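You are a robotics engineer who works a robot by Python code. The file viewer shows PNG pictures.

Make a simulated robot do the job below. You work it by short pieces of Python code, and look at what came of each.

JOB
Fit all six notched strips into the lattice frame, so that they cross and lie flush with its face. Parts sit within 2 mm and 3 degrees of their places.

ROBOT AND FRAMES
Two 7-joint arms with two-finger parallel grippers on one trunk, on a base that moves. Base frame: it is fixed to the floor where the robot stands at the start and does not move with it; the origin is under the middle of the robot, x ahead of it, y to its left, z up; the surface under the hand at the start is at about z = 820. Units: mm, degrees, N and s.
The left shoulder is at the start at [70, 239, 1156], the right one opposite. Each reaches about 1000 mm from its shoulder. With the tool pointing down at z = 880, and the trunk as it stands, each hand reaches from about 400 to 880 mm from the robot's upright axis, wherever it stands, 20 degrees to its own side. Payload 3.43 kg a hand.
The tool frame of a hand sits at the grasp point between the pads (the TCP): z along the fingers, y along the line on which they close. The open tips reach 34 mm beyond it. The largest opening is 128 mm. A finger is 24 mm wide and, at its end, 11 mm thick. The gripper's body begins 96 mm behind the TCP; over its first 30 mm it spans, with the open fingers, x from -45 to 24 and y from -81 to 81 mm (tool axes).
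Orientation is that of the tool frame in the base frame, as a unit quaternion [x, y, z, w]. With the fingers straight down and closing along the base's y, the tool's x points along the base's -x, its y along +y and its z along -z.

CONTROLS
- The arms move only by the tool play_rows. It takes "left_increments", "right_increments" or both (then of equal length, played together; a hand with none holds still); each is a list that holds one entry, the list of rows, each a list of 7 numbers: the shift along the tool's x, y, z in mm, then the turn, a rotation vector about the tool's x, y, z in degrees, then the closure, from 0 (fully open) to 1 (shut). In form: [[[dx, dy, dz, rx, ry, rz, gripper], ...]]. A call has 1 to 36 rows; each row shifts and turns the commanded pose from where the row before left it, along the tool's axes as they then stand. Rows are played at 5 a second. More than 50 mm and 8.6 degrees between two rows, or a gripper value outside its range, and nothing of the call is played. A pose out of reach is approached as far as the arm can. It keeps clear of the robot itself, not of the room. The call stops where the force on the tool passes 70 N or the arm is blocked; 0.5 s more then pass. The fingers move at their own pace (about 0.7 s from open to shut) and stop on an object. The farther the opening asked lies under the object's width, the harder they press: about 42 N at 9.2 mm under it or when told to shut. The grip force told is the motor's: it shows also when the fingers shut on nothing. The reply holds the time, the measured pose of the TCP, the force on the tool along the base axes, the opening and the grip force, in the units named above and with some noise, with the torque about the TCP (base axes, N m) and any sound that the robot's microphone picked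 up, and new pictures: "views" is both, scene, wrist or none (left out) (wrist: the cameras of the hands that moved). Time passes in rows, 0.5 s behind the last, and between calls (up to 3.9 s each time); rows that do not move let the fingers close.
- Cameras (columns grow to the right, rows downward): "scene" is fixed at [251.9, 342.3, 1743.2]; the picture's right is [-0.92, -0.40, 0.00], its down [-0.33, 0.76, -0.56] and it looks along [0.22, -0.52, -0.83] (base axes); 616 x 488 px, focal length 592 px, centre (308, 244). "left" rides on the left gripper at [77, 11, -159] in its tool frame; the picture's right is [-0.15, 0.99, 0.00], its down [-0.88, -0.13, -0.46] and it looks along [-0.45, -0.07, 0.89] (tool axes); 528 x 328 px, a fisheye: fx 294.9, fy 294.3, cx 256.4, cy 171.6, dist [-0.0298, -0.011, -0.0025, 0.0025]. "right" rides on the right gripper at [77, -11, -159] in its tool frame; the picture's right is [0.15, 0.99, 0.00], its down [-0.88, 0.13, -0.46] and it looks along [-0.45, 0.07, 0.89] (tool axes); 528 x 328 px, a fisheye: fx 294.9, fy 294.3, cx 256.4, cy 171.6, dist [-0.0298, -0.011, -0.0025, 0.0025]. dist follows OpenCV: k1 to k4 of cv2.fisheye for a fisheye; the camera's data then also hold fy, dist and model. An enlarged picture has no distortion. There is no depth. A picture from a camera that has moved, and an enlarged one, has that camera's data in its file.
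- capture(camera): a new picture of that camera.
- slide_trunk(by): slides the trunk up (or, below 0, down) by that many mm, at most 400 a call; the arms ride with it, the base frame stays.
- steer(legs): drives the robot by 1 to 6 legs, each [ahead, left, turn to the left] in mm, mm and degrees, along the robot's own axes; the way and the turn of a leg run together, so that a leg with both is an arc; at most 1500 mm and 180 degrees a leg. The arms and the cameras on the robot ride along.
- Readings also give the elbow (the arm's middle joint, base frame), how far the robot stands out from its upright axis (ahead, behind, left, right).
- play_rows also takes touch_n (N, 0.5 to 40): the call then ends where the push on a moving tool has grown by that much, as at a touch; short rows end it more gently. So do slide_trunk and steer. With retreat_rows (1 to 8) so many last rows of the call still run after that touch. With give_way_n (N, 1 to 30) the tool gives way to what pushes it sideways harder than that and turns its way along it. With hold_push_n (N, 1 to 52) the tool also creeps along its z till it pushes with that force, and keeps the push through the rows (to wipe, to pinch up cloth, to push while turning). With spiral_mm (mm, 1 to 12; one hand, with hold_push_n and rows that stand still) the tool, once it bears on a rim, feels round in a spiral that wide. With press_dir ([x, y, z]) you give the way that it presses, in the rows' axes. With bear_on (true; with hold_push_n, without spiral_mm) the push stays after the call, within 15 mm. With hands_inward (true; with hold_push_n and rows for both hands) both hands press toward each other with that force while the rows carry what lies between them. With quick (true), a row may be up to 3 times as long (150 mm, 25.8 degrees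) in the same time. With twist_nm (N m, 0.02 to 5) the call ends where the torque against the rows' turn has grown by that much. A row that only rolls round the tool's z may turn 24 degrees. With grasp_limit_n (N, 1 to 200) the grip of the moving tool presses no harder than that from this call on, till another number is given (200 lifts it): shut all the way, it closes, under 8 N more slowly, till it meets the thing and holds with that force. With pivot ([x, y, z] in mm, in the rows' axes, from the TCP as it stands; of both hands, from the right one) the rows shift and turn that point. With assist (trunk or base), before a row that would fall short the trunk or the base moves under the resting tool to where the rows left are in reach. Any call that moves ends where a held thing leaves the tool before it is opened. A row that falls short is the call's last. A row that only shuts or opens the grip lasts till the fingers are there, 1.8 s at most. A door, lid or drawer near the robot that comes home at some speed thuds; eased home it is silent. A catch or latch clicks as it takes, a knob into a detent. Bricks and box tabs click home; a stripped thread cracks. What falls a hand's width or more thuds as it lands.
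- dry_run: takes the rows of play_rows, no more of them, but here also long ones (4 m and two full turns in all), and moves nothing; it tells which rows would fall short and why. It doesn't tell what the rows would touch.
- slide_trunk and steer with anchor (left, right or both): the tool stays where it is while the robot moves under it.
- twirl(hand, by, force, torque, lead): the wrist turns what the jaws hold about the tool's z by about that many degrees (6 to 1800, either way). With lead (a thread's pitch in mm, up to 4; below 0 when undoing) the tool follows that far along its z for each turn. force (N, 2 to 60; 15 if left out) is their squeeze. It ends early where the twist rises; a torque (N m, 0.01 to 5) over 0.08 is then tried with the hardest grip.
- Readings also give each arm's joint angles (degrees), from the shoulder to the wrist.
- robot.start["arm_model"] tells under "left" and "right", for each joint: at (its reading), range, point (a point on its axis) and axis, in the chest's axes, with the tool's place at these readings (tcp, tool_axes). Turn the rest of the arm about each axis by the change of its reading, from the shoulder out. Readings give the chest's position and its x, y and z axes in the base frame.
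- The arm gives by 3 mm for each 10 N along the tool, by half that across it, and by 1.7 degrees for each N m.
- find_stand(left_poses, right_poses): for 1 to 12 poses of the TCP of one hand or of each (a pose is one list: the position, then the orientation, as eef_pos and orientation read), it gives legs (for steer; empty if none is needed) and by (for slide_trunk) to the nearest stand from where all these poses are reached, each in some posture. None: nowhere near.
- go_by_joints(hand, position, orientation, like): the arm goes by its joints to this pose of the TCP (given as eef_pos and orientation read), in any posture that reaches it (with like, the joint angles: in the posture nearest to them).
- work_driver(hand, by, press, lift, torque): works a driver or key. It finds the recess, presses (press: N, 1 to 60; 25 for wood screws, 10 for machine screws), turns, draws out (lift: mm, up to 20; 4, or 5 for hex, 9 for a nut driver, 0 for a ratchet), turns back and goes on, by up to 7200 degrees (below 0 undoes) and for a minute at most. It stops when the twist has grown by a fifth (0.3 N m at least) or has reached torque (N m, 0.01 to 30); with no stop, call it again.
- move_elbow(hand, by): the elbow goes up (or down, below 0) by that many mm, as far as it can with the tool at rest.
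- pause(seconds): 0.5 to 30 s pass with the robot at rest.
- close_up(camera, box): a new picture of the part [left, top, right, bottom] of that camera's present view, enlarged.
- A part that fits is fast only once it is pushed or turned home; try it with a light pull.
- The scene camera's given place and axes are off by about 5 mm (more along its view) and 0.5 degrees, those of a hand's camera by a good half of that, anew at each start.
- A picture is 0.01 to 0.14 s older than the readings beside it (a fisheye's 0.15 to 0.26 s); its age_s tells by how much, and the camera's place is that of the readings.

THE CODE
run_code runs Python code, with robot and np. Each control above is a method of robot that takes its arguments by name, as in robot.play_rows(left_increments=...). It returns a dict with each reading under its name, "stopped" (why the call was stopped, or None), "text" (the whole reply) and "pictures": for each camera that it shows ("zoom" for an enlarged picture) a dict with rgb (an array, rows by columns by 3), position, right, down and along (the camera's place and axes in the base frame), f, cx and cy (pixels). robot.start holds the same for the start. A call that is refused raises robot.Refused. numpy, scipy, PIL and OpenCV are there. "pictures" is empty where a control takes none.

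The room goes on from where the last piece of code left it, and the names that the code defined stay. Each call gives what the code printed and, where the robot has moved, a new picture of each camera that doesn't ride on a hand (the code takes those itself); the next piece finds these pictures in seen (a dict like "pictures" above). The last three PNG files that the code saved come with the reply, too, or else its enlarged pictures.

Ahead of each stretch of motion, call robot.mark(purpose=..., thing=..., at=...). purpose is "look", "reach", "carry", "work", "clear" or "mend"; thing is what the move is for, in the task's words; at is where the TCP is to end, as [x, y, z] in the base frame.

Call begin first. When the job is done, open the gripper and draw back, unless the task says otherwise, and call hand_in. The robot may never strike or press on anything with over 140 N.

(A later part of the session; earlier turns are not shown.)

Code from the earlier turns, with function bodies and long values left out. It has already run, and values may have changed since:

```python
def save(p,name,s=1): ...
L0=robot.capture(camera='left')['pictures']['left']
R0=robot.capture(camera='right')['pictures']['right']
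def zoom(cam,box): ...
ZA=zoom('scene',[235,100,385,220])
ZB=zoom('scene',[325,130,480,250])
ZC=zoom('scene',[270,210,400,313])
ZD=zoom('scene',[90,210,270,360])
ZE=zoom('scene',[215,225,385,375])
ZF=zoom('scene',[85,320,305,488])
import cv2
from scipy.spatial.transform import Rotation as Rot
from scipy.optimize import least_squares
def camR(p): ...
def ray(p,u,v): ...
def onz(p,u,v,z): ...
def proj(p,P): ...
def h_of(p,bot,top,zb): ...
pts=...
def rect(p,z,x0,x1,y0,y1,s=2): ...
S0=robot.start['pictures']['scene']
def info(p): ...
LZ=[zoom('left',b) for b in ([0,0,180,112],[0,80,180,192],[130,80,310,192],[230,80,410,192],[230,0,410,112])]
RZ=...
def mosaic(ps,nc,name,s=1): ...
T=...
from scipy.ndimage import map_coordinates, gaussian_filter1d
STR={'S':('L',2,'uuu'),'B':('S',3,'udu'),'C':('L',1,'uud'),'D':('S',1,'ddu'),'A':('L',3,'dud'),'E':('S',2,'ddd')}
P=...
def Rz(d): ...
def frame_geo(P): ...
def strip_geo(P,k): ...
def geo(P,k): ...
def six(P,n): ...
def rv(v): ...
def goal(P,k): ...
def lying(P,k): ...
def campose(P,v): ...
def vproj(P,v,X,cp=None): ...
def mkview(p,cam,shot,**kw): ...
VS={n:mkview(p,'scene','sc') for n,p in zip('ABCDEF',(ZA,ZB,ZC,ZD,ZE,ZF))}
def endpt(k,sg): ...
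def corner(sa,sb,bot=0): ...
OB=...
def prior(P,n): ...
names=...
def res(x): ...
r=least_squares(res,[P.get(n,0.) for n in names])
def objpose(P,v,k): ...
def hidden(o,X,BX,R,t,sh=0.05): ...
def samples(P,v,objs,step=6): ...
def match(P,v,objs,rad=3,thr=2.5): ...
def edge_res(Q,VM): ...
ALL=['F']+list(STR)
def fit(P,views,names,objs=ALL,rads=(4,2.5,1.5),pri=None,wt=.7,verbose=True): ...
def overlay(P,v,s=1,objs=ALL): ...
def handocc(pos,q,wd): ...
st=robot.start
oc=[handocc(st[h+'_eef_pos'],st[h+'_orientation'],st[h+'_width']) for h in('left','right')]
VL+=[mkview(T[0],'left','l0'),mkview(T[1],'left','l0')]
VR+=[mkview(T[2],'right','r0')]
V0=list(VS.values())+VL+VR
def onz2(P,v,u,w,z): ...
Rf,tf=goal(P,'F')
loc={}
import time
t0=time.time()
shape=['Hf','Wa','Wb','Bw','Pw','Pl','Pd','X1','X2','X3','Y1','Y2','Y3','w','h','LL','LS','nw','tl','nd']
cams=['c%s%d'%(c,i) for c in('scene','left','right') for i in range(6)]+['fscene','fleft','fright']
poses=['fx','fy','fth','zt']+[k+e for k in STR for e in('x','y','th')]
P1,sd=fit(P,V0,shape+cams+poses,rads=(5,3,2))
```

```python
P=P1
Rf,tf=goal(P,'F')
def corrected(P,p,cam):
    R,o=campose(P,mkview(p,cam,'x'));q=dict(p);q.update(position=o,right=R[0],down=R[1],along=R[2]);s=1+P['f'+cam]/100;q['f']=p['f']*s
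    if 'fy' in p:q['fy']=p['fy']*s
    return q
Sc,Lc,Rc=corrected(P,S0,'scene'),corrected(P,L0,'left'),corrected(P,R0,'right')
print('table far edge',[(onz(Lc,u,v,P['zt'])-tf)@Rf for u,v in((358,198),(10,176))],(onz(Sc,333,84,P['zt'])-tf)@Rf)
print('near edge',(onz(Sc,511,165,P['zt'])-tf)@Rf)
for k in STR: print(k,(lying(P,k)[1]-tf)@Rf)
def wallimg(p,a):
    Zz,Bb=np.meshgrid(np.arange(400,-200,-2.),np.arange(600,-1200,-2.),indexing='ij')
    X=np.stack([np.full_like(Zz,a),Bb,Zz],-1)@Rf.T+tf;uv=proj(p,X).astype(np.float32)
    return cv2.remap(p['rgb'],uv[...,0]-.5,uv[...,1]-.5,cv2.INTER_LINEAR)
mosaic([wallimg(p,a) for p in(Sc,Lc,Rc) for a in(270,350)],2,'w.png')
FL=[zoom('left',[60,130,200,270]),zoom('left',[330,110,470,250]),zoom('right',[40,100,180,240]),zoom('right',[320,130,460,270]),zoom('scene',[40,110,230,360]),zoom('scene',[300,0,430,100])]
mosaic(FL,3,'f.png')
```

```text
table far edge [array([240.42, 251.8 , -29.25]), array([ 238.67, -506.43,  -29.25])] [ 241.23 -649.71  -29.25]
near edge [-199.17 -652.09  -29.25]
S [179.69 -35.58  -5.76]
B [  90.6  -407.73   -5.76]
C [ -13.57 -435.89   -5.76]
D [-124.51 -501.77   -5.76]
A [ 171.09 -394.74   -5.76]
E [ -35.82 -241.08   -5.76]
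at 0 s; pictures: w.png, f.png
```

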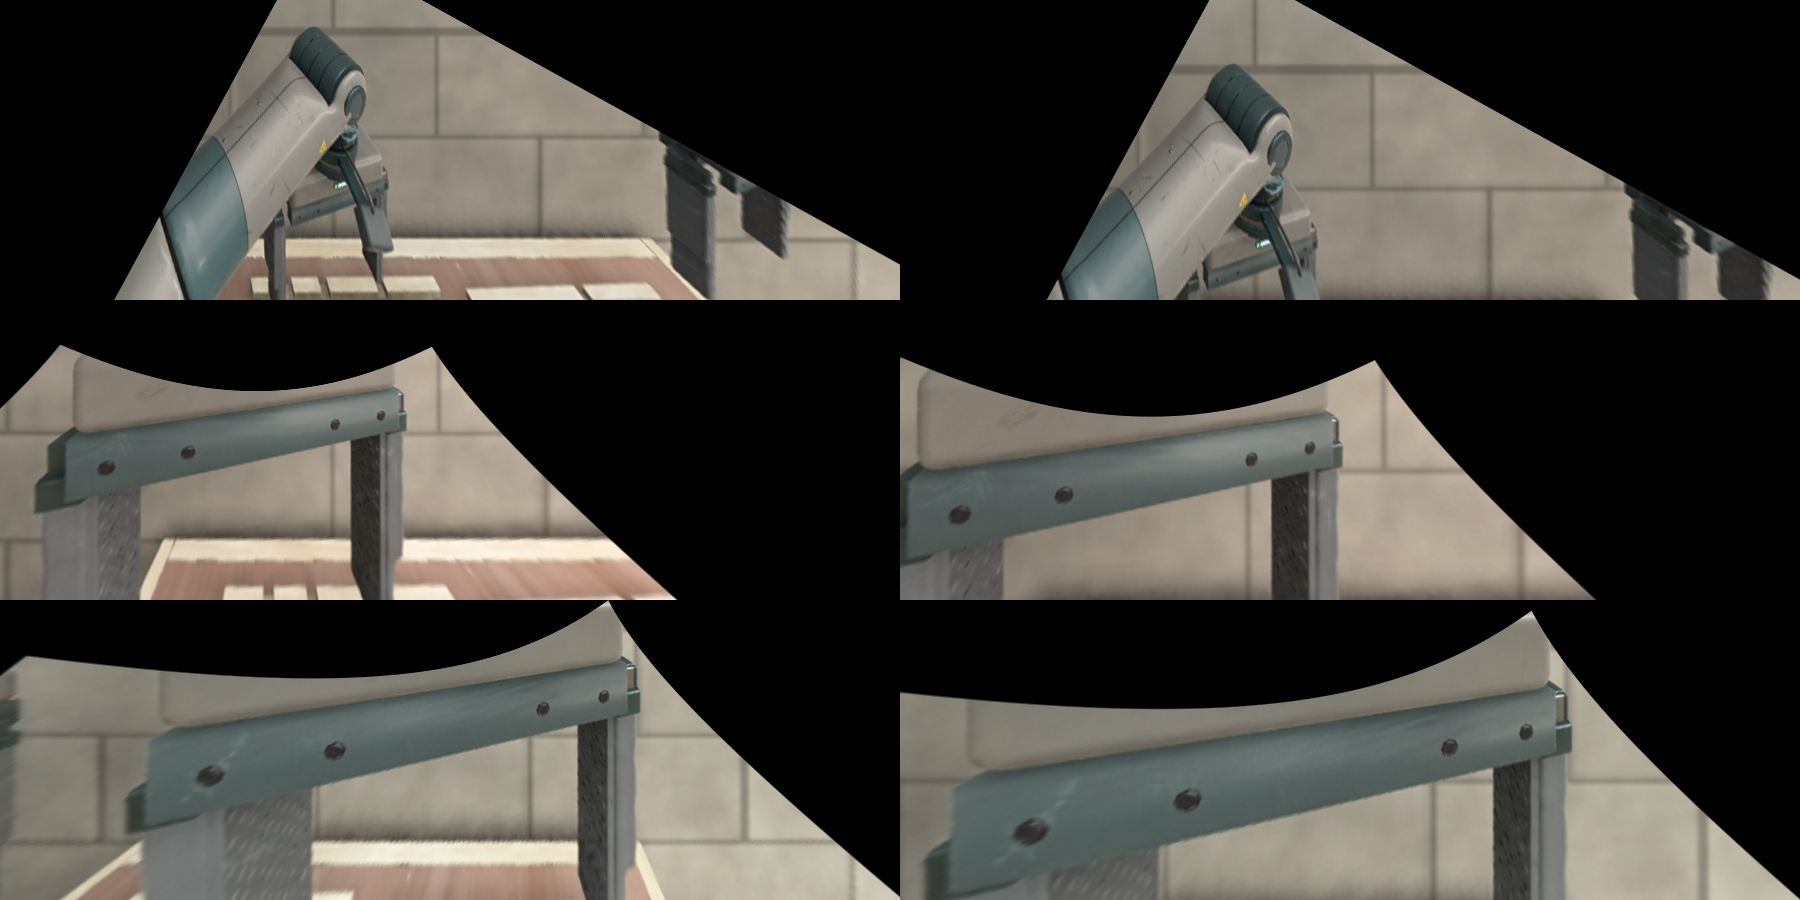

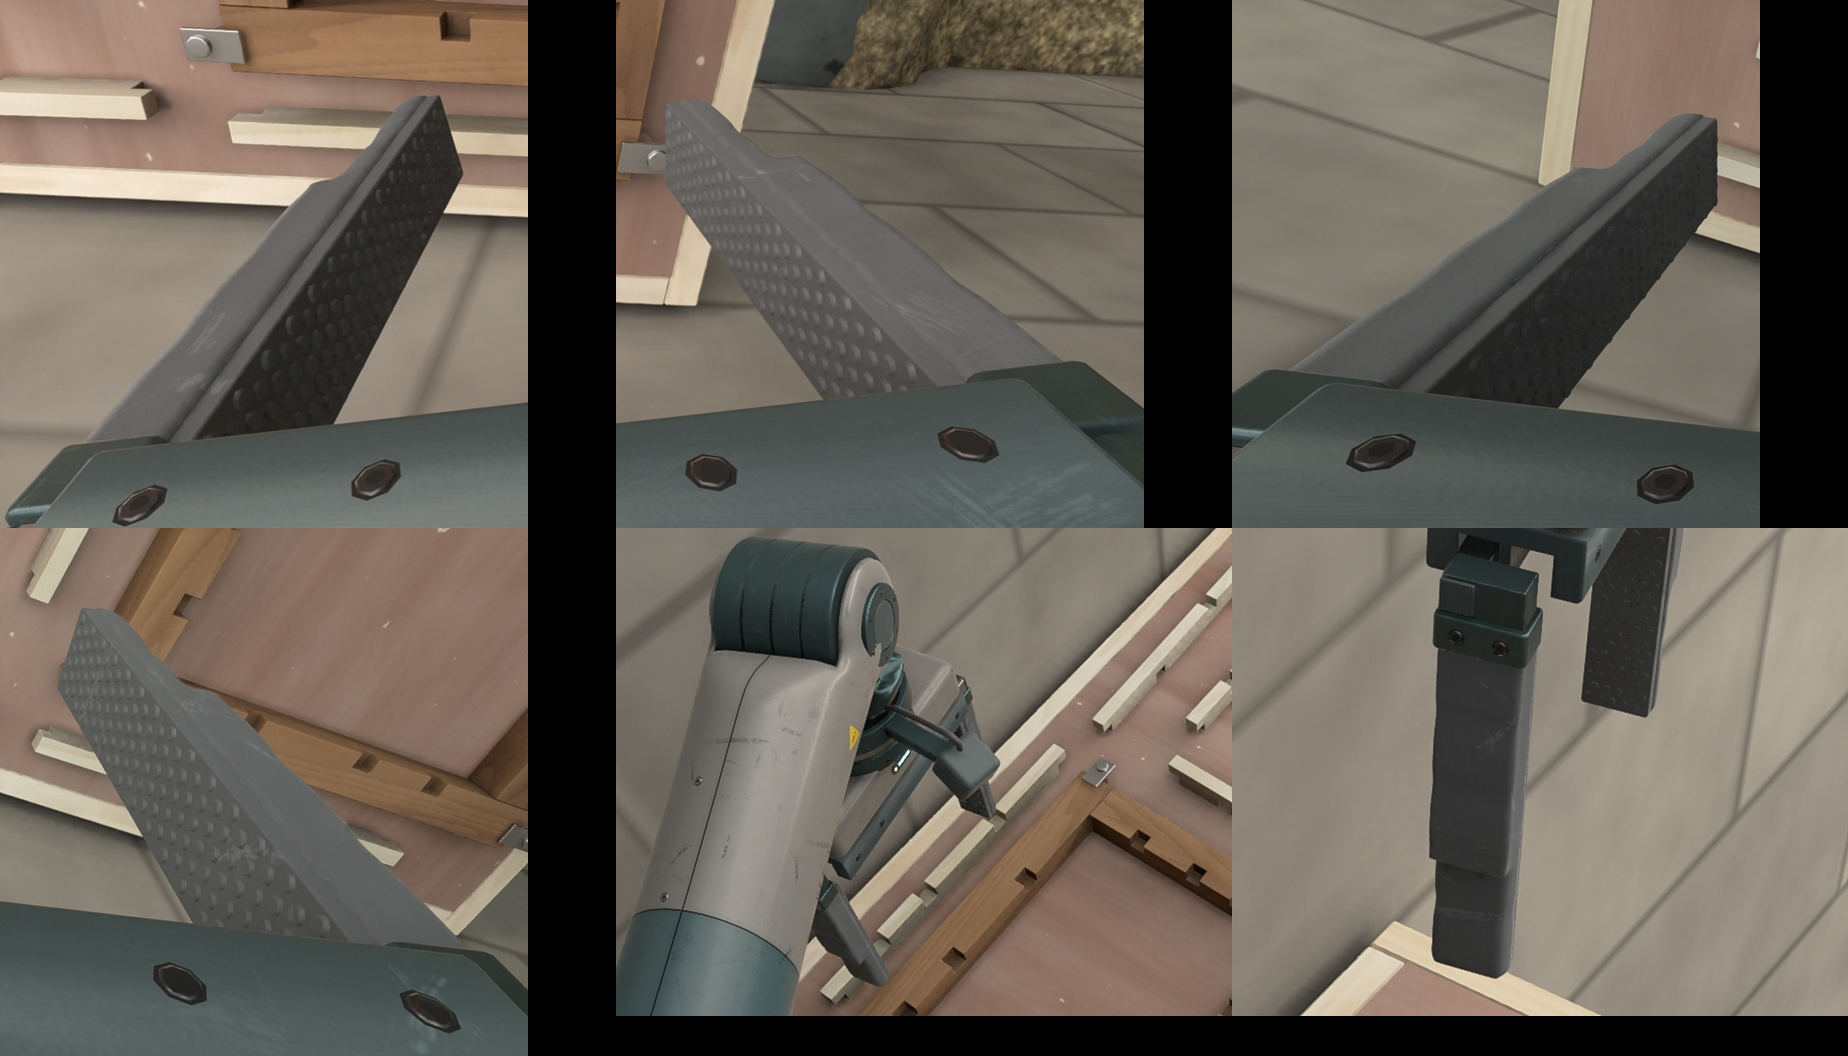

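```python
def toolray(p,u,v,pos,q):
    R=Rot.from_quat(q).as_matrix();return (p['position']-np.array(pos))@R, ray(p,u,v)@R
def hit(o,d,ax,val): return o+d*(val-o[ax])/d[ax]
lp,lq=st['left_eef_pos'],st['left_orientation'];rp,rq=st['right_eef_pos'],st['right_orientation']
print(lp,lq)
F=[corrected(P,p,c) for p,c in zip(FL,['left']*2+['right']*2+['scene']*2)]
print('rail',hit(*toolray(F[0],92,453,lp,lq),2,-96),hit(*toolray(F[1],408,378,lp,lq),2,-96))
for u,v in((110,588),(945,528),(100,612),(45,655),(1018,600),(985,540)): print((u,v),hit(*toolray(Lc,u/2,v/2,lp,lq),0,24))
print('tips L',[hit(*toolray(F[i],u,v,lp,lq),2,34) for i,u,v in((0,441,96),(0,463,175),(1,50,103),(1,50,180))])
print('tips R',[hit(*toolray(F[i],u,v,rp,rq),2,34) for i,u,v in((2,485,119),(2,486,204),(3,80,81),(3,58,157))])
G=[zoom('scene',[85,160,205,270]),zoom('left',[400,200,528,328]),zoom('right',[440,200,528,328])]
def drawbox(p,pos,q,lo,hi,s=2):
    im=cv2.resize(p['rgb'],None,fx=s,fy=s).copy();R=Rot.from_quat(q).as_matrix()
    C=np.array([[x,y,z] for x in(lo[0],hi[0]) for y in(lo[1],hi[1]) for z in(lo[2],hi[2])],float);uv=proj(p,C@R.T+pos)*s
    for i in range(8):
        for b in(1,2,4):
            if not i&b: cv2.line(im,tuple(map(int,uv[i])),tuple(map(int,uv[i|b])),(255,0,0),1)
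    return im
mosaic([drawbox(corrected(P,G[0],'scene'),lp,lq,(-24,-70,-160),(24,70,-96)),drawbox(corrected(P,G[2],'right'),lp,lq,(-24,-70,-160),(24,70,-96))],2,'g.png',.8)
```

```text
[588.6, 68.4, 1089.6] [0.001, 1.0, 0.001, -0.001]
rail [ 20.41 -63.92 -96.  ] [ 20.52  66.32 -96.  ]
(110, 588) [  24.    -60.58 -117.02]
(945, 528) [  24.     59.45 -120.61]
(100, 612) [  24.    -59.89 -122.25]
(45, 655) [  24.    -67.46 -133.25]
(1018, 600) [  24.     63.39 -136.3 ]
(985, 540) [  24.     64.34 -125.16]
tips L [array([  9.82, -63.32,  34.  ]), array([-13.7 , -63.86,  34.  ]), array([10.51, 66.37, 34.  ]), array([-11.73,  66.37,  34.  ])]
tips R [array([ 12.7 , -67.39,  34.  ]), array([-10.98, -67.13,  34.  ]), array([12.32, 62.68, 34.  ]), array([-10.03,  63.12,  34.  ])]
at 0 s; pictures: g.png
```

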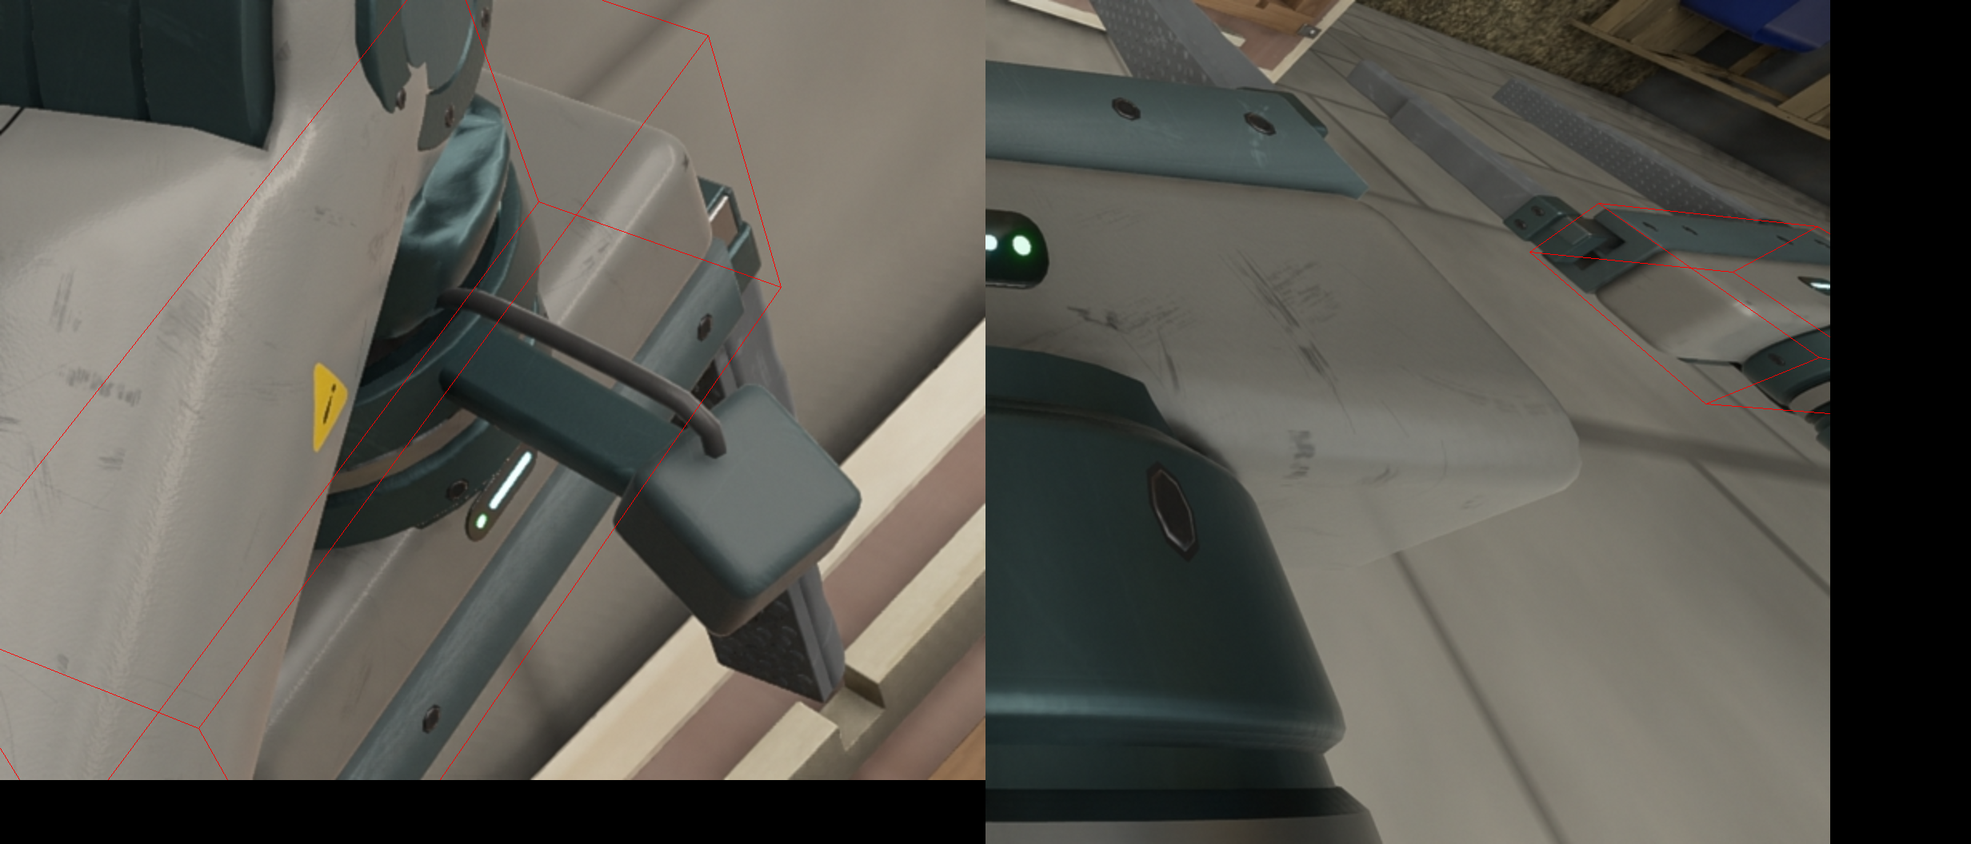

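```python
from scipy.spatial.transform import Slerp
from math import comb
def Rtool(psi): return Rz(psi)@np.diag([1.,-1,-1])
def clos(w): return float(np.clip(1-w/128,0,1))
CUR={h:(np.array(st[h+'_eef_pos'],float),Rot.from_quat(st[h+'_orientation']).as_matrix()) for h in('left','right')}
def rows_from(p0,R0,poses):
    rows=[];p,R=p0,R0
    for p1,R1,g in poses:
        rows.append([*map(float,R.T@(p1-p)),*map(float,np.degrees(Rot.from_matrix(R.T@R1).as_rotvec())),float(g)]);p,R=p1,R1
    return rows
def sm(x): x=np.clip(x,0,1);return x*x*(3-2*x)
def yaw(R): return np.degrees(np.arctan2(R[1,0],R[0,0]))
def path(pts,R0,R1,g0,g1=None,rw=(0,1),gw=(0,.6),rad=50,vmax=36,wmax=7.5,acc=9,dpsi=None):
    # polyline with rounded corners, eased speed; the turn and the opening run on the way
    pts=[np.array(p,float) for p in pts];Q=[pts[0]]
    for a,b,c in zip(pts,pts[1:],pts[2:]):
        l1,l2=np.linalg.norm(b-a),np.linalg.norm(c-b)
        r1=min(rad,l1*(.75 if a is pts[0] else .5));r2=min(rad,l2*(.75 if c is pts[-1] else .5))
        s,e=b+(a-b)/l1*r1,b+(c-b)/l2*r2
        Q+=[(1-t)**2*s+2*t*(1-t)*b+t*t*e for t in np.linspace(0,1,20)]
    Q=np.array(Q+[pts[-1]]);d=np.r_[0,np.cumsum(np.linalg.norm(np.diff(Q,axis=0),axis=1))];L=d[-1]
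    u=np.linspace(0,1,1001);X=np.stack([np.interp(u*L,d,Q[:,i]) for i in range(3)],1)
    if dpsi is None: dpsi=(yaw(R1)-yaw(R0)+180)%360-180
    rest=Rot.from_matrix((Rz(dpsi)@R0).T@R1).as_rotvec();ang=np.hypot(dpsi,np.degrees(np.linalg.norm(rest)))
    x=np.clip((u-rw[0])/(rw[1]-rw[0]),0,1);fr=.5*sm(x)+.5*x
    c=np.r_[0,np.cumsum(np.maximum(L/1000,np.diff(fr)*ang*vmax/wmax)+1e-9)];cm=(c[1:]+c[:-1])/2
    v=np.minimum(vmax,np.sqrt(2*acc*np.minimum(cm,c[-1]-cm)));t=np.r_[0,np.cumsum(np.diff(c)/v)]
    n=max(1,int(np.ceil(t[-1])));uu=np.interp(np.linspace(0,t[-1],n+1)[1:],t,u);g1=g0 if g1 is None else g1
    out=[]
    for a in uu:
        f=np.interp(a,u,fr)
        out.append((np.array([np.interp(a,u,X[:,i]) for i in range(3)]),Rz(dpsi*f)@R0@Rot.from_rotvec(rest*f).as_matrix(),g0+(g1-g0)*np.clip((a-gw[0])/(gw[1]-gw[0]),0,1)))
    return out
def dry(h,poses,start=None):
    return robot.dry_run(**{h+'_increments':[rows_from(*(start or CUR[h]),poses)]})['text']
UP=np.array([0,0,1.])
GR={'S':('left',0,180),'B':('right',15,180),'C':('right',-4,180),'D':('right',15,180),'A':('right',-4,180),'E':('right',15,180)}
def tcp_for(k,pose,depth=19):
    R,t=pose;_,s,dp=GR[k]
    return t+R@np.array([s,0,34-depth]),R@Rtool(dp)
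p,R=tcp_for('S',lying(P,'S'));p2,R2=tcp_for('S',goal(P,'S'))
print(dry('left',[(p+UP*60,R,.8),(p,R,.8),(p+UP*60,R,.8),(p2+UP*50,R2,.8),(p2,R2,.8),(p2+UP*100,R2,.8),(np.array([480,380,1030.]),R2,.8)]))
seq=[]
for k in 'BCDAE':
    p,R=tcp_for(k,lying(P,k));p2,R2=tcp_for(k,goal(P,k));print(k,p,yaw(R)%360,p2,yaw(R2)%360)
    seq+=[(p+UP*60,R,.8),(p,R,.8),(p+UP*60,R,.8),((p+p2)/2+UP*60,Rtool((yaw(R)%360+yaw(R2)%360)/2),.8),(p2+UP*50,R2,.8),(p2,R2,.8),(p2+UP*60,R2,.8)]
print(dry('right',seq))
```

```text
every row is in reach
B [ 530.35 -377.21  855.22] 257.21679931783416 [522.75 -36.62 860.98] 168.40417440532397
C [ 418.44 -402.38  855.22] 257.05561356859346 [568.91  11.72 860.98] 258.40417440532394
D [ 295.7  -455.61  855.22] 83.425943382023 [554.21 116.69 860.98] 168.40417440532397
A [ 609.23 -391.36  855.22] 79.42293071219108 [460.18  34.03 860.98] 258.40417440532394
E [ 451.34 -206.45  855.22] 167.4002711870792 [542.03  57.32 860.98] 168.40417440532397
Traceback (most recent call last):
  File "code12", line 48, in <module>
    print(dry('right',seq))
          ~~~^^^^^^^^^^^^^
  File "code12", line 36, in dry
    return robot.dry_run(**{h+'_increments':[rows_from(*(start or CUR[h]),poses)]})['text']
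           ~~~~~~~~~~~~~^^^^^^^^^^^^^^^^^^^^^^^^^^^^^^^^^^^^^^^^^^^^^^^^^^^^^^^^^^^
Refused: row 25 goes too far
at 0 s; pictures: scene
```

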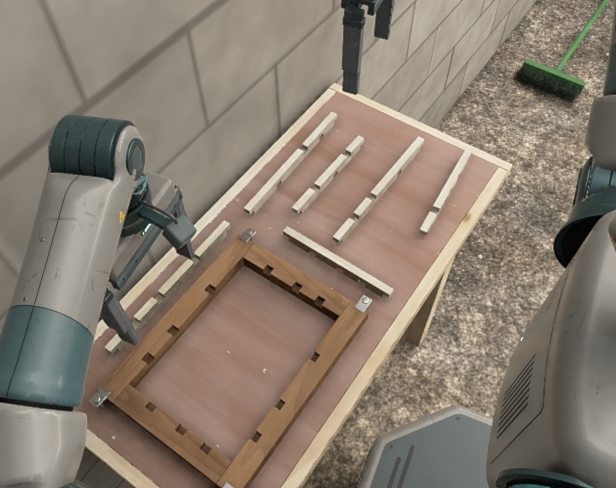

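```python
for i,k in enumerate('BCDAE'): print(k,dry('right',seq[7*i:7*i+7]))
TIPS={'left':[(mkview(FL[i],'left','x'),u,v) for i,u,v in((0,441,96),(0,463,175),(1,50,103),(1,50,180))],
      'right':[(mkview(FL[i],'right','x'),u,v) for i,u,v in((2,485,119),(2,486,204),(3,80,81),(3,58,157))]}
def tipmean(P,h):
    R=Rot.from_quat(st[h+'_orientation']).as_matrix();pos=np.array(st[h+'_eef_pos']);X=[]
    for v,a,b in TIPS[h]:
        Rc_,o=campose(P,v);p=v['p'];f=p['f']*(1+P['f'+h]/100);d=Rc_.T@np.array([(a-p['cx'])/f,(b-p['cy'])/f,1]);X.append(hit((o-pos)@R,d@R,2,34))
    return np.mean(X,0)
def extra(Q,names):
    return np.concatenate([tipmean(Q,h)[:2]/.4 for h in TIPS if 'c'+h+'0' in names]+[[]])
def fit(P,views,names,objs=ALL,rads=(4,2.5,1.5),pri=None,wt=.7,verbose=True):
    Q=dict(P);pri=pri or prior
    for n in names: Q.setdefault(n,0.)
    for rad in rads:
        VM=[(v,match(Q,v,v.get('objs',objs),rad)) for v in views];c=max(.4,rad/4)
        def res(x):
            Q.update(zip(names,x));e=edge_res(Q,VM);e=np.sign(e)*c*np.sqrt(np.log1p((e/c)**2))
            return np.r_[e*wt,[pri(Q,n) for n in names],extra(Q,names)]
        r=least_squares(res,[Q[n] for n in names],max_nfev=14,x_scale='jac');Q.update(zip(names,r.x))
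        e=edge_res(Q,VM)
    if verbose: print('n',len(e),'med',round(float(np.median(abs(e))),3))
    sd=np.sqrt(np.diag(np.linalg.pinv(r.jac.T@r.jac)))
    return Q,dict(zip(names,sd))
def sh(n): return ['s%s_%d'%(n,i) for i in range(6)]
def show(P,sd): print(' '.join('%s=%.2f(%.2f)'%(n,P[n],sd[n]) for n in sd))
P,sd=fit(P,V0,shape+cams+poses+sh('l0')+sh('r0'),rads=(2,1.5));show(P,sd)
for h,p in(('left',L0),('right',R0)):
    R=CUR[h][1];print(h,(p['position']-CUR[h][0])@R,np.array2string(camR(p)@R,precision=4))
```

```text
B right hand would fall short: row 5, 6, 7 (row 5: joint 1, 2 at its end (1 is at the shoulder); short by 123.0 mm and 32.0 degrees; another posture of the arm reaches the last pose; with assist the robot looks for a place from which the rows are in reach)
C right hand would fall short: row 5, 6, 7 (row 5: joint 1, 2 at its end (1 is at the shoulder); short by 177.0 mm and 0.0 degrees; the last pose is in reach with the trunk moved by 150.0 mm; with assist the robot looks for a place from which the rows are in reach)
D right hand would fall short: row 4, 5, 6, 7 (row 4: joint 4 at its end (1 is at the shoulder); short by 313.0 mm and 42.0 degrees; the last pose is in reach with the trunk moved by 150.0 mm; with assist the robot looks for a place from which the rows are in reach)
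A right hand would fall short: row 5, 6, 7 (row 5: joint 1, 2 at its end (1 is at the shoulder); short by 207.0 mm and 81.0 degrees; another posture of the arm reaches the last pose; with assist the robot looks for a place from which the rows are in reach)
E right hand would fall short: row 4, 5, 6, 7 (row 4: joint 1, 2 at its end (1 is at the shoulder); short by 76.0 mm and 0.0 degrees; the last pose is in reach with the trunk moved by 50.0 mm; with assist the robot looks for a place from which the rows are in reach)
n 16193 med 0.116
Hf=29.02(0.10) Wa=208.97(0.43) Wb=289.45(0.58) Bw=35.37(0.08) Pw=15.51(0.08) Pl=12.46(0.06) Pd=11.81(0.16) X1=50.14(0.13) X2=-11.99(0.08) X3=-60.08(0.14) Y1=95.21(0.20) Y2=35.03(0.10) Y3=-60.18(0.17) w=13.62(0.04) h=23.31(0.08) LL=312.21(0.65) LS=232.01(0.49) nw=15.34(0.08) tl=12.48(0.12) nd=12.14(0.09) cscene0=0.64(1.34) cscene1=-2.05(1.12) cscene2=-1.22(2.97) cscene3=0.42(0.03) cscene4=0.25(0.06) cscene5=-0.31(0.08) cleft0=-2.59(0.53) cleft1=-3.08(0.51) cleft2=-2.04(2.27) cleft3=-0.34(0.10) cleft4=-0.20(0.10) cleft5=0.05(0.12) cright0=2.16(0.54) cright1=2.81(0.52) cright2=3.45(2.32) cright3=-0.27(0.10) cright4=0.13(0.10) cright5=0.05(0.12) fscene=0.20(0.16) fleft=-0.48(0.15) fright=-0.09(0.18) fx=519.29(1.00) fy=24.94(0.59) fth=-11.48(0.10) zt=819.46(2.08) Sx=687.13(1.02) Sy=-45.21(0.61) Sth=78.73(0.10) Bx=526.88(1.04) By=-389.76(0.70) Bth=77.33(0.10) Cx=419.94(1.08) Cy=-396.58(0.71) Cth=77.17(0.10) Dx=298.95(1.21) Dy=-438.76(0.82) Dth=263.54(0.10) Ax=607.78(1.04) Ay=-393.04(0.75) Ath=-100.46(0.10) Ex=436.80(0.99) Ey=-202.59(0.50) Eth=-12.49(0.10) sl0_0=0.01(0.40) sl0_1=0.06(0.38) sl0_2=-0.01(0.40) sl0_3=-0.03(0.09) sl0_4=-0.06(0.09) sl0_5=0.01(0.09) sr0_0=0.02(0.40) sr0_1=-0.06(0.39) sr0_2=0.02(0.40) sr0_3=-0.09(0.09) sr0_4=0.04(0.09) sr0_5=0.01(0.09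)
left [  75.94   11.27 -159.73] [[-0.145   0.9894  0.0013]
 [-0.8805 -0.1285 -0.4563]
 [-0.4513 -0.0673  0.8898]]
right [  77.72  -12.67 -158.3 ] [[ 0.1464  0.9892  0.0029]
 [-0.8798  0.1315 -0.4567]
 [-0.4522  0.0643  0.8896]]
at 0 s; pictures: scene
```

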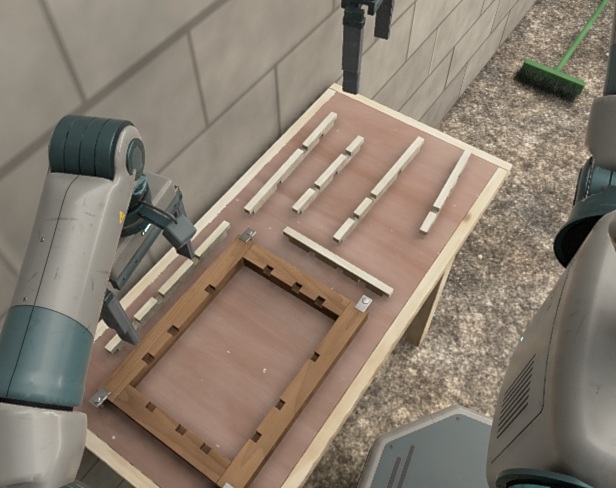

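```python
AM=st['arm_model'];CH=(np.array(st['chest position']),np.array(st['chest axes']).T)
def fk(h,q,ch=None):
    m=AM[h];ch=ch or CH;R=np.eye(3);t=np.zeros(3);J=[]
    for i in range(7):
        p=np.array(m['point'][i]);J.append(R@p+t);a=np.array(m['axis'][i]);Ri=rv(a/np.linalg.norm(a)*(q[i]-m['at'][i]))
        t=R@(p-Ri@p)+t;R=R@Ri
    return ch[1]@(R@m['tcp']+t)+ch[0],ch[1]@R@np.array(m['tool_axes']).T,np.array(J)@ch[1].T+ch[0]
for h in AM: print(fk(h,AM[h]['at']))
def ik(h,p,R,q0,ch=None,wq=.02):
    lo,hi=np.array(AM[h]['range']).T
    def f(q):
        a,b,_=fk(h,q,ch);return np.r_[a-p,200*Rot.from_matrix(R.T@b).as_rotvec(),wq*(q-q0)]
    r=least_squares(f,np.clip(q0,lo+1,hi-1),bounds=(lo,hi),max_nfev=60);return r.x,np.linalg.norm(r.fun[:6])
rng=np.random.default_rng(0);lo,hi=np.array(AM['right']['range']).T
for k,pose in(('B',lying),('D',goal),('A',goal),('D',lying)):
    p,R=tcp_for(k,pose(P,k));print(k,pose.__name__);sol=[]
    for _ in range(24):
        q,e=ik('right',p,R,rng.uniform(lo,hi))
        if e<.5: sol.append(q)
    for q in sorted(sol,key=lambda q:(q[5]>0,q[0])): print('  ',q.round(),fk('right',q)[2][3].round(),min(np.min(q-lo),np.min(hi-q)).round())
ps=[]
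for k in 'BCDAE':
    for pose in(lying,goal):
        p,R=tcp_for(k,pose(P,k));ps.append([*map(float,p),*map(float,Rot.from_matrix(R).as_quat())])
print(robot.find_stand(right_poses=ps)['text'])
```

```text
(array([ 585.57,   69.97, 1092.23]), array([[-1., -0.,  0.],
       [-0.,  1.,  0.],
       [-0.,  0., -1.]]), array([[  70.4 ,  163.9 , 1156.04],
       [  70.4 ,  240.1 , 1156.12],
       [ 188.07,  288.48, 1174.14],
       [ 473.17,  372.32, 1226.08],
       [ 529.8 ,  282.18, 1262.47],
       [ 585.05,   70.01, 1328.23],
       [ 585.14,   69.97, 1273.23]]))
(array([ 464.67, -377.22, 1172.18]), array([[-1., -0.,  0.],
       [-0.,  1.,  0.],
       [-0.,  0., -1.]]), array([[  70.4 , -162.7 , 1156.08],
       [  70.4 , -238.8 , 1156.09],
       [  91.22, -332.7 , 1241.42],
       [ 170.87, -542.12, 1443.29],
       [ 275.98, -501.92, 1446.55],
       [ 464.04, -377.28, 1408.19],
       [ 464.24, -377.32, 1353.19]]))
B lying
   [-66. 123.  47. 113.  94. -64. -27.] [ 309. -587. 1238.] 0.0
   [  42.   51.  -32.  113.   68. -115.  -35.] [ 280. -560.  962.] 0.0
   [  42.   51.  -32.  113.   68. -115.  -35.] [ 280. -560.  962.] 0.0
   [  56.   60.  -55.  113.   77. -101.  -31.] [ 279. -595. 1039.] 14.0
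   [ 113.  -20.  131.  113. -100.  -53. -159.] [ 457. -113. 1294.] 3.0
   [ 122.  -10.  147.  113. -113.  -36. -151.] [ 445. -185. 1360.] 0.0
   [-66. 123.  47. 113. -86.  64. 152.] [ 309. -587. 1238.] 0.0
   [-59. 127.  36. 113. -83.  57. 152.] [ 319. -569. 1273.] 7.0
   [-48. 147.   8. 113. -62.  32. 140.] [ 362. -468. 1372.] 0.0
   [  42.   51.  -32.  113. -112.  115.  145.] [ 280. -560.  962.] 0.0
   [ 122.   52. -147.  113.  -82.   55.  151.] [ 322. -563. 1282.] 0.0
D goal
   [  62.   -4.  -62.   88.   58. -115.   88.] [ 455. -183.  973.] 0.0
   [ 78.   1. -83.  88.  78. -96.  96.] [ 491. -216. 1071.] 19.0
   [ 84.   2. -91.  88.  84. -89.  97.] [ 497. -218. 1110.] 25.0
   [  94.    0. -104.   88.   95.  -76.   98.] [ 498. -209. 1178.] 23.0
   [ 102.   -3. -115.   88.  105.  -65.   96.] [ 490. -189. 1233.] 20.0
   [ 113.  -10. -131.   87.  122.  -51.   88.] [ 464. -143. 1299.] 13.0
   [  62.   -4.  -62.   87. -122.  115.  -92.] [ 455. -183.  973.] 0.0
   [  71.   -0.  -73.   87. -111.  105.  -86.] [ 478. -205. 1023.] 10.0
   [  99.   -1. -111.   87.  -79.   69.  -83.] [ 494. -198. 1213.] 22.0
   [ 100.   -2. -112.   87.  -79.   69.  -83.] [ 494. -197. 1216.] 21.0
A goal
   [  62.    9.  -68.  114.   70. -115.   16.] [ 454. -278.  968.] 0.0
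   [  62.    9.  -68.  114.   70. -115.   16.] [ 454. -278.  968.] 0.0
   [ 118.   -1. -132.  114.  -73.   43. -162.] [ 457. -204. 1340.] 10.0
   [ 119.   -2. -132.  114.  -73.   42. -162.] [ 456. -202. 1342.] 10.0
D lying
   [-29. 140. -30. 143.  59. -17. 172.] [ 250. -526. 1421.] 0.0
   [ -19.   60.   27.  143.   76. -115.  135.] [  35. -619.  959.] 0.0
   [  61.  -12.   78.  143.  -76. -115.  -28.] [ 448. -183.  959.] 0.0
   [104.  -6. 116. 143. -79. -65. -39.] [ 491. -220. 1243.] 1.0
   [127.  10. 135. 143. -73. -31. -50.] [ 420. -336. 1386.] 1.0
   [128.  11. 136. 143. -72. -29. -52.] [ 413. -345. 1392.] 1.0
   [ 144.   31.  147.  143.   11.   -9. -138.] [ 303. -473. 1431.] 0.0
   [ -32.  145.  -31.  143. -136.   12.    7.] [ 275. -501. 1428.] 1.0
   [ -24.  133.  -28.  143. -110.   26.  -20.] [ 209. -563. 1402.] 1.0
   [ -19.   60.   27.  143. -104.  115.  -46.] [  35. -619.  958.] 0.0
   [ -14.  122.  -26.  143. -104.   40.  -28.] [ 152. -610. 1356.] 1.0
   [  -2.  111.  -29.  143. -102.   54.  -32.] [ 104. -643. 1297.] 1.0
   [   0.  110.  -30.  143. -102.   56.  -33.] [  98. -647. 1286.] 1.0
   [  43.   99.  -62.  143. -101.   73.  -37.] [  55. -666. 1195.] 1.0
   [  78.   98.  -93.  143. -101.   80.  -38.] [  44. -668. 1160.] 1.0
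   [  80.   98.  -95.  143. -101.   80.  -38.] [  43. -668. 1158.] 1.0
   [  87.   98. -101.  143. -101.   81.  -38.] [  42. -667. 1151.] 1.0
   [ 98.  -9. 111. 143. 101.  71. 142.] [ 496. -204. 1207.] 1.0
   [ 101.   99. -114.  143. -101.   84.  -39.] [  38. -667. 1136.] 1.0
   [140.  25. 144. 143. 141.  11.  93.] [ 337. -436. 1429.] 1.0
legs: []
by: 100.0
at 0 s; pictures: scene
```

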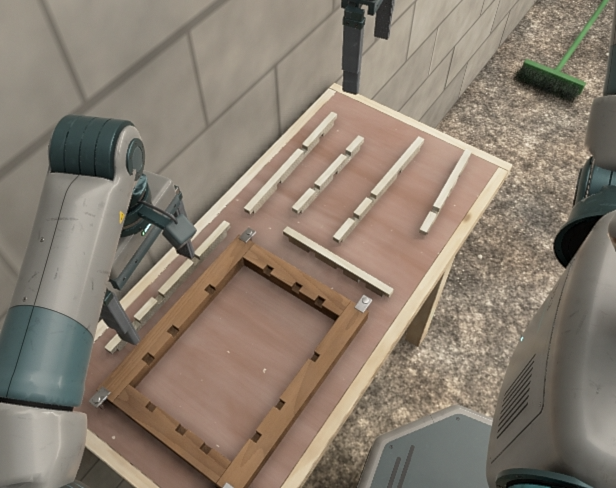

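```python
LAST=dict(st);LOG=[]
def meas(h,r=None):
    r=r or LAST;return np.array(r[h+'_eef_pos'],float),Rot.from_quat(r[h+'_orientation']).as_matrix()
def rerr(Ra,Rb): return np.degrees(Rot.from_matrix(Ra@Rb.T).as_rotvec())
def report(r,hs):
    LAST.update(r);LOG.append(r)
    print('t',r['time_s'],'stopped',r['stopped'],[(k,r[k]) for k in r if k not in st],'chest',r.get('chest position'))
    for h in hs:
        p,R=meas(h);print(' ',h,'pos',p,'err',p-CUR[h][0],'rot err',rerr(R,CUR[h][1]),'F',r[h+'_ft_force'],'T',r[h+'_wrist_torque'],'w',r[h+'_width'],'g',r[h+'_grip_force'],'q',r[h+'_joint angles'])
def play(hp,**kw):
    n=max(len(v) for v in hp.values());hp={h:list(v)+[v[-1]]*(n-len(v)) for h,v in hp.items()}
    r=robot.play_rows(**{h+'_increments':[rows_from(*CUR[h],v)] for h,v in hp.items()},**kw)
    for h,v in hp.items(): CUR[h]=(v[-1][0].copy(),v[-1][1].copy())
    report(r,hp)
    if r['stopped']:
        for h in hp: CUR[h]=meas(h)
    return r
def mark(purpose,thing,at): robot.mark(purpose=purpose,thing=thing,at=[round(float(a),1) for a in at])
NAME={'S':'first notched strip (long, three notches up)','B':'second notched strip (short)','C':'third notched strip (long)','D':'fourth notched strip (short)','A':'fifth notched strip (long)','E':'sixth notched strip (short, three notches down)'}
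def grasp_pose(k,lean=0,depth=19):
    Rs,ts=lying(P,k);p,R=tcp_for(k,(Rs,ts),depth);c=p-UP*(34-depth+12);T_=rv(-lean*Rs[:,0]*np.sign(Rs[1,0]))
    return c+T_@(p-c),T_@R
pg,Rg=grasp_pose('S',4);print(pg,Rg[:,2])
pa=pg-Rg[:,2]*55
ps=path([CUR['left'][0],pa-Rg[:,2]*35,pa],CUR['left'][1],Rg,0,clos(30),rw=(0,.7));print(len(ps),dry('left',ps))
mark('reach',NAME['S'],pg)
r=play({'left':ps},views='wrist')
pl=r['pictures']['left'];p,R=meas('left');print((pl['position']-p)@R);save(pl,'l.png',2)
```

```text
[685.29 -44.85 857.71] [ 0.07 -0.01 -1.  ]
17 every row is in reach
t 4.6 stopped None [("left joints allow a turn about the tool's z of", [130.0, -200.0])] chest [5.2, -1.5, 1157.0]
  left pos [679.6 -43.3 915.1] err [-1.92  0.8   2.52] rot err [-0.02 -0.15 -0.11] F [-0.2, 0.5, 0.1] T [0.0, 0.03, -0.02] w 30.2 g 0.0 q [92.2, 7.1, -94.5, 74.5, -90.3, 84.0, -33.9]
[  76.02   10.59 -158.49]
at 5 s; pictures: scene, l.png
```

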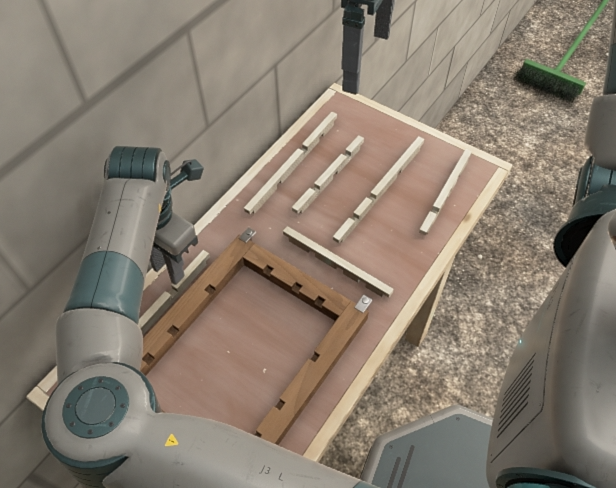

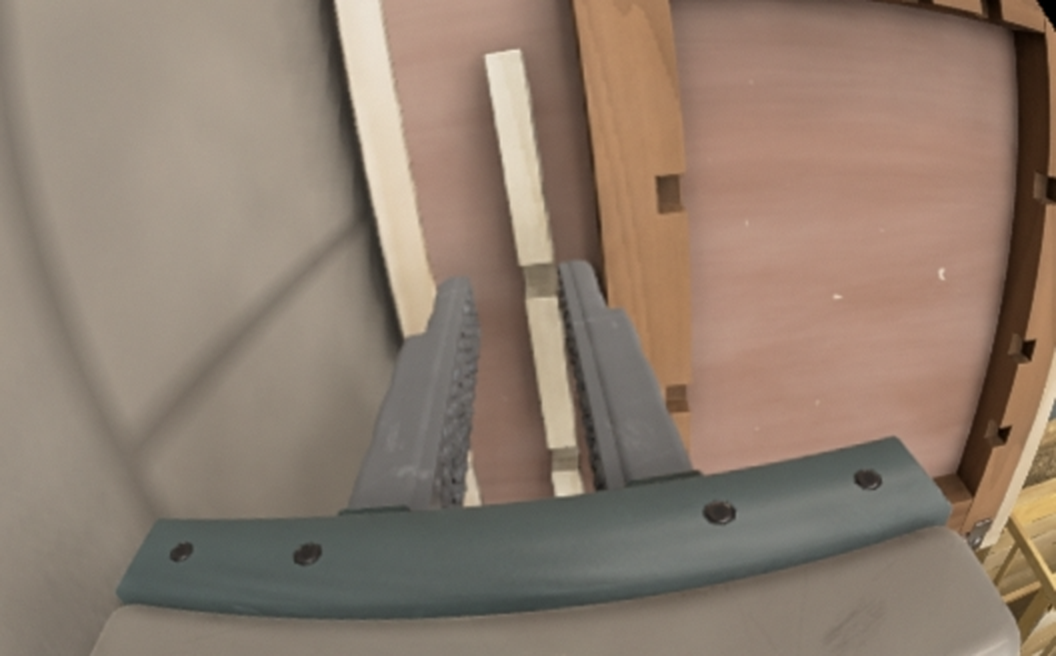

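```python
print(r['text'])
print(info(pl))
for i in range(3):
    c=robot.capture(camera='left');print(c['text'][:200],c['pictures']['left']['position'],np.array2string(c['pictures']['left']['along'],precision=4))
STATE={};SHOTS={}
BOXES={'left':[[170,0,350,130],[190,110,370,260],[330,0,500,140],[400,90,528,250],[60,0,230,140]],'right':[[170,0,350,130],[150,110,330,260],[300,0,470,140],[380,100,528,260],[20,0,190,140],[0,90,140,250]]}
def shot(h,name,boxes=None,state=None):
    oc=[handocc(LAST[h+'_eef_pos'],LAST[h+'_orientation'],LAST[h+'_width'])]
    vs=[mkview(zoom(h,b),h,name,occ=oc,state=dict(state or STATE)) for b in boxes or BOXES[h]]
    SHOTS[name]=dict(h=h,views=vs,meas=meas(h),cmd=(CUR[h][0].copy(),CUR[h][1].copy()),q=LAST[h+'_joint angles'],chest=(np.array(LAST['chest position']),np.array(LAST['chest axes']).T));return vs
def loose(P,n):
    if n[0]=='s' and '_' in n: return P[n]/([5]*3+[2]*3)[int(n[-1])]
    return prior(P,n)
v1=shot('left','l1');print([v['p']['position'] for v in v1])
Q,sd=fit(P,v1,sh('l1'),rads=(10,5,2),pri=loose);show(Q,sd)
mosaic([overlay(Q,v) for v in v1],3,'o.png')
print(fk('left',LAST['left_joint angles'],SHOTS['l1']['chest'])[0])
```

```text
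time_s: 4.6
left_eef_pos: [679.6, -43.3, 915.1]
left_orientation: [-0.633, 0.773, -0.028, 0.023]
left_ft_force: [-0.2, 0.5, 0.1]
left_wrist_torque: [0.0, 0.03, -0.02]
left_width: 30.2
left_grip_force: 0.0
left_joint angles: [92.2, 7.1, -94.5, 74.5, -90.3, 84.0, -33.9]
left_elbow: [497.8, 258.3, 1169.6]
right_eef_pos: [469.0, -379.2, 1170.3]
right_orientation: [0.0, 1.0, 0.002, -0.001]
right_ft_force: [0.1, 0.6, 0.3]
right_wrist_torque: [-0.01, 0.0, 0.0]
right_width: 128.0
right_grip_force: 0.0
right_joint angles: [-13.8, 133.1, 25.3, 112.1, 131.1, -80.2, 33.5]
right_elbow: [170.6, -541.7, 1446.8]
left joints allow a turn about the tool's z of: [130.0, -200.0]
trunk travel left (down, up): [-636.0, 304.0]
robot x, y, heading: [-1.0, -0.2, -0.2]
stands out: [742.0, 299.0, 330.0, 633.0]
chest position: [5.2, -1.5, 1157.0]
chest axes: [[1.0, 0.0, -0.0039], [0.0, 1.0, 0.0015], [0.0039, -0.0015, 1.0]]
{'position': array([ 643. , -113.5, 1072.4]), 'right': array([-0.94,  0.34, -0.07]), 'down': array([0.27, 0.84, 0.46]), 'along': array([ 0.21,  0.42, -0.88]), 'f': 294.9, 'cx': 256.4, 'cy': 171.6, 'fy': 294.3, 'dist': array([-0.03, -0.01, -0.  ,  0.  ]), 'model': 'fisheye', 'age_s': 0.196}
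taken [ 643.  -113.5 1072.4] [ 0.2146  0.4154 -0.884 ]
taken [ 643.  -113.5 1072.4] [ 0.2146  0.4154 -0.884 ]
taken [ 643.  -113.5 1072.4] [ 0.2146  0.4154 -0.884 ]
[array([ 643. , -113.5, 1072.4]), array([ 643. , -113.5, 1072.4]), array([ 643. , -113.5, 1072.4]), array([ 643. , -113.5, 1072.4]), array([ 643. , -113.5, 1072.4])]
n 769 med 0.264
sl1_0=-0.63(0.29) sl1_1=0.66(0.36) sl1_2=2.42(0.44) sl1_3=-0.31(0.08) sl1_4=-0.16(0.08) sl1_5=-0.05(0.06)
[677.41 -41.27 917.19]
at 5 s; pictures: o.png
```

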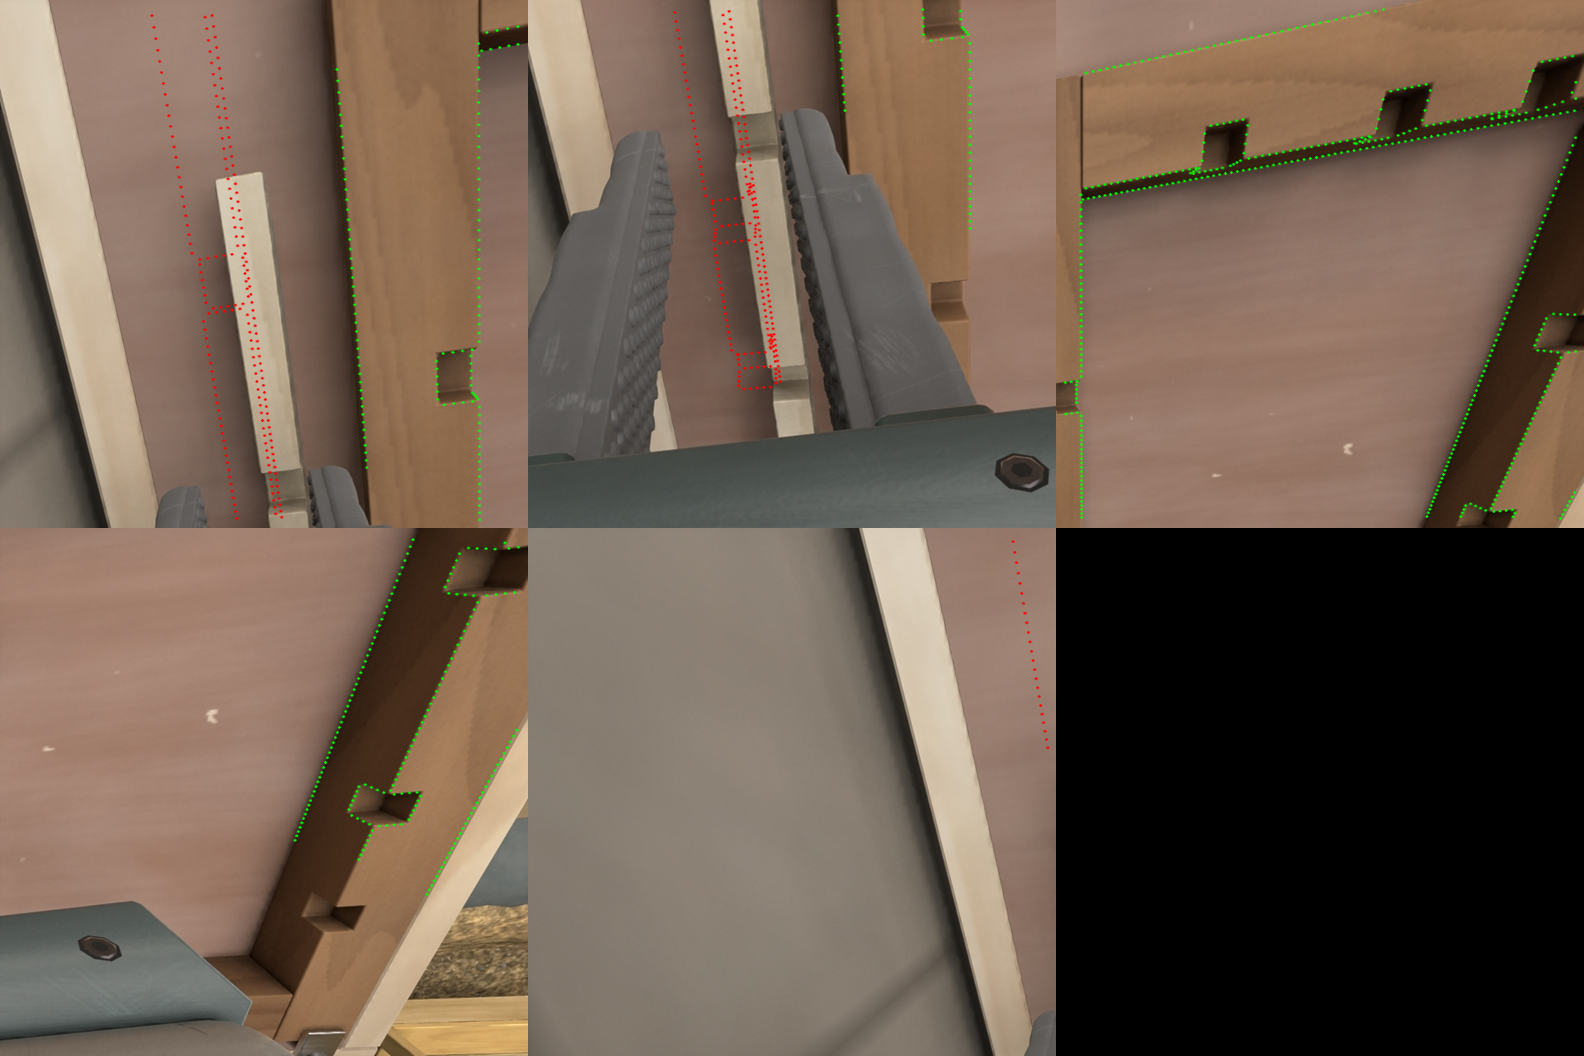

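```python
zs=P['zt']+P['h']
e1=onz2(Q,v1[0],239,176,zs);e2=onz2(Q,v1[1],257,367,zs);print(e1,e2)
d=(e2-e1)/np.linalg.norm(e2-e1);c=e1+d*P['LL']/2
Q.update(Sx=c[0],Sy=c[1],Sth=np.degrees(np.arctan2(d[1],d[0])));print(c,Q['Sth'])
Q,sd=fit(Q,v1,sh('l1')+['Sx','Sy','Sth'],rads=(5,3,2),pri=loose);show(Q,sd)
def sceneshot(boxes):
    oc=[handocc(LAST[h+'_eef_pos'],LAST[h+'_orientation'],LAST[h+'_width']) for h in('left','right')]
    return [mkview(zoom('scene',b),'scene','sc',occ=oc,state=dict(STATE)) for b in boxes]
sv=sceneshot([[220,90,500,310],[90,210,270,360]])
mosaic([overlay(Q,v) for v in v1[:2]+sv],2,'o.png')
```

```text
[ 660.29 -129.05  842.77] [694.85  49.7  842.77]
[689.92  24.22 842.77] 79.05569273225062
n 968 med 0.246
sl1_0=0.33(0.17) sl1_1=0.59(0.29) sl1_2=0.93(0.24) sl1_3=-0.07(0.06) sl1_4=0.10(0.04) sl1_5=0.10(0.04) Sx=689.70(0.12) Sy=24.27(0.15) Sth=79.30(0.06)
at 5 s; pictures: o.png
```

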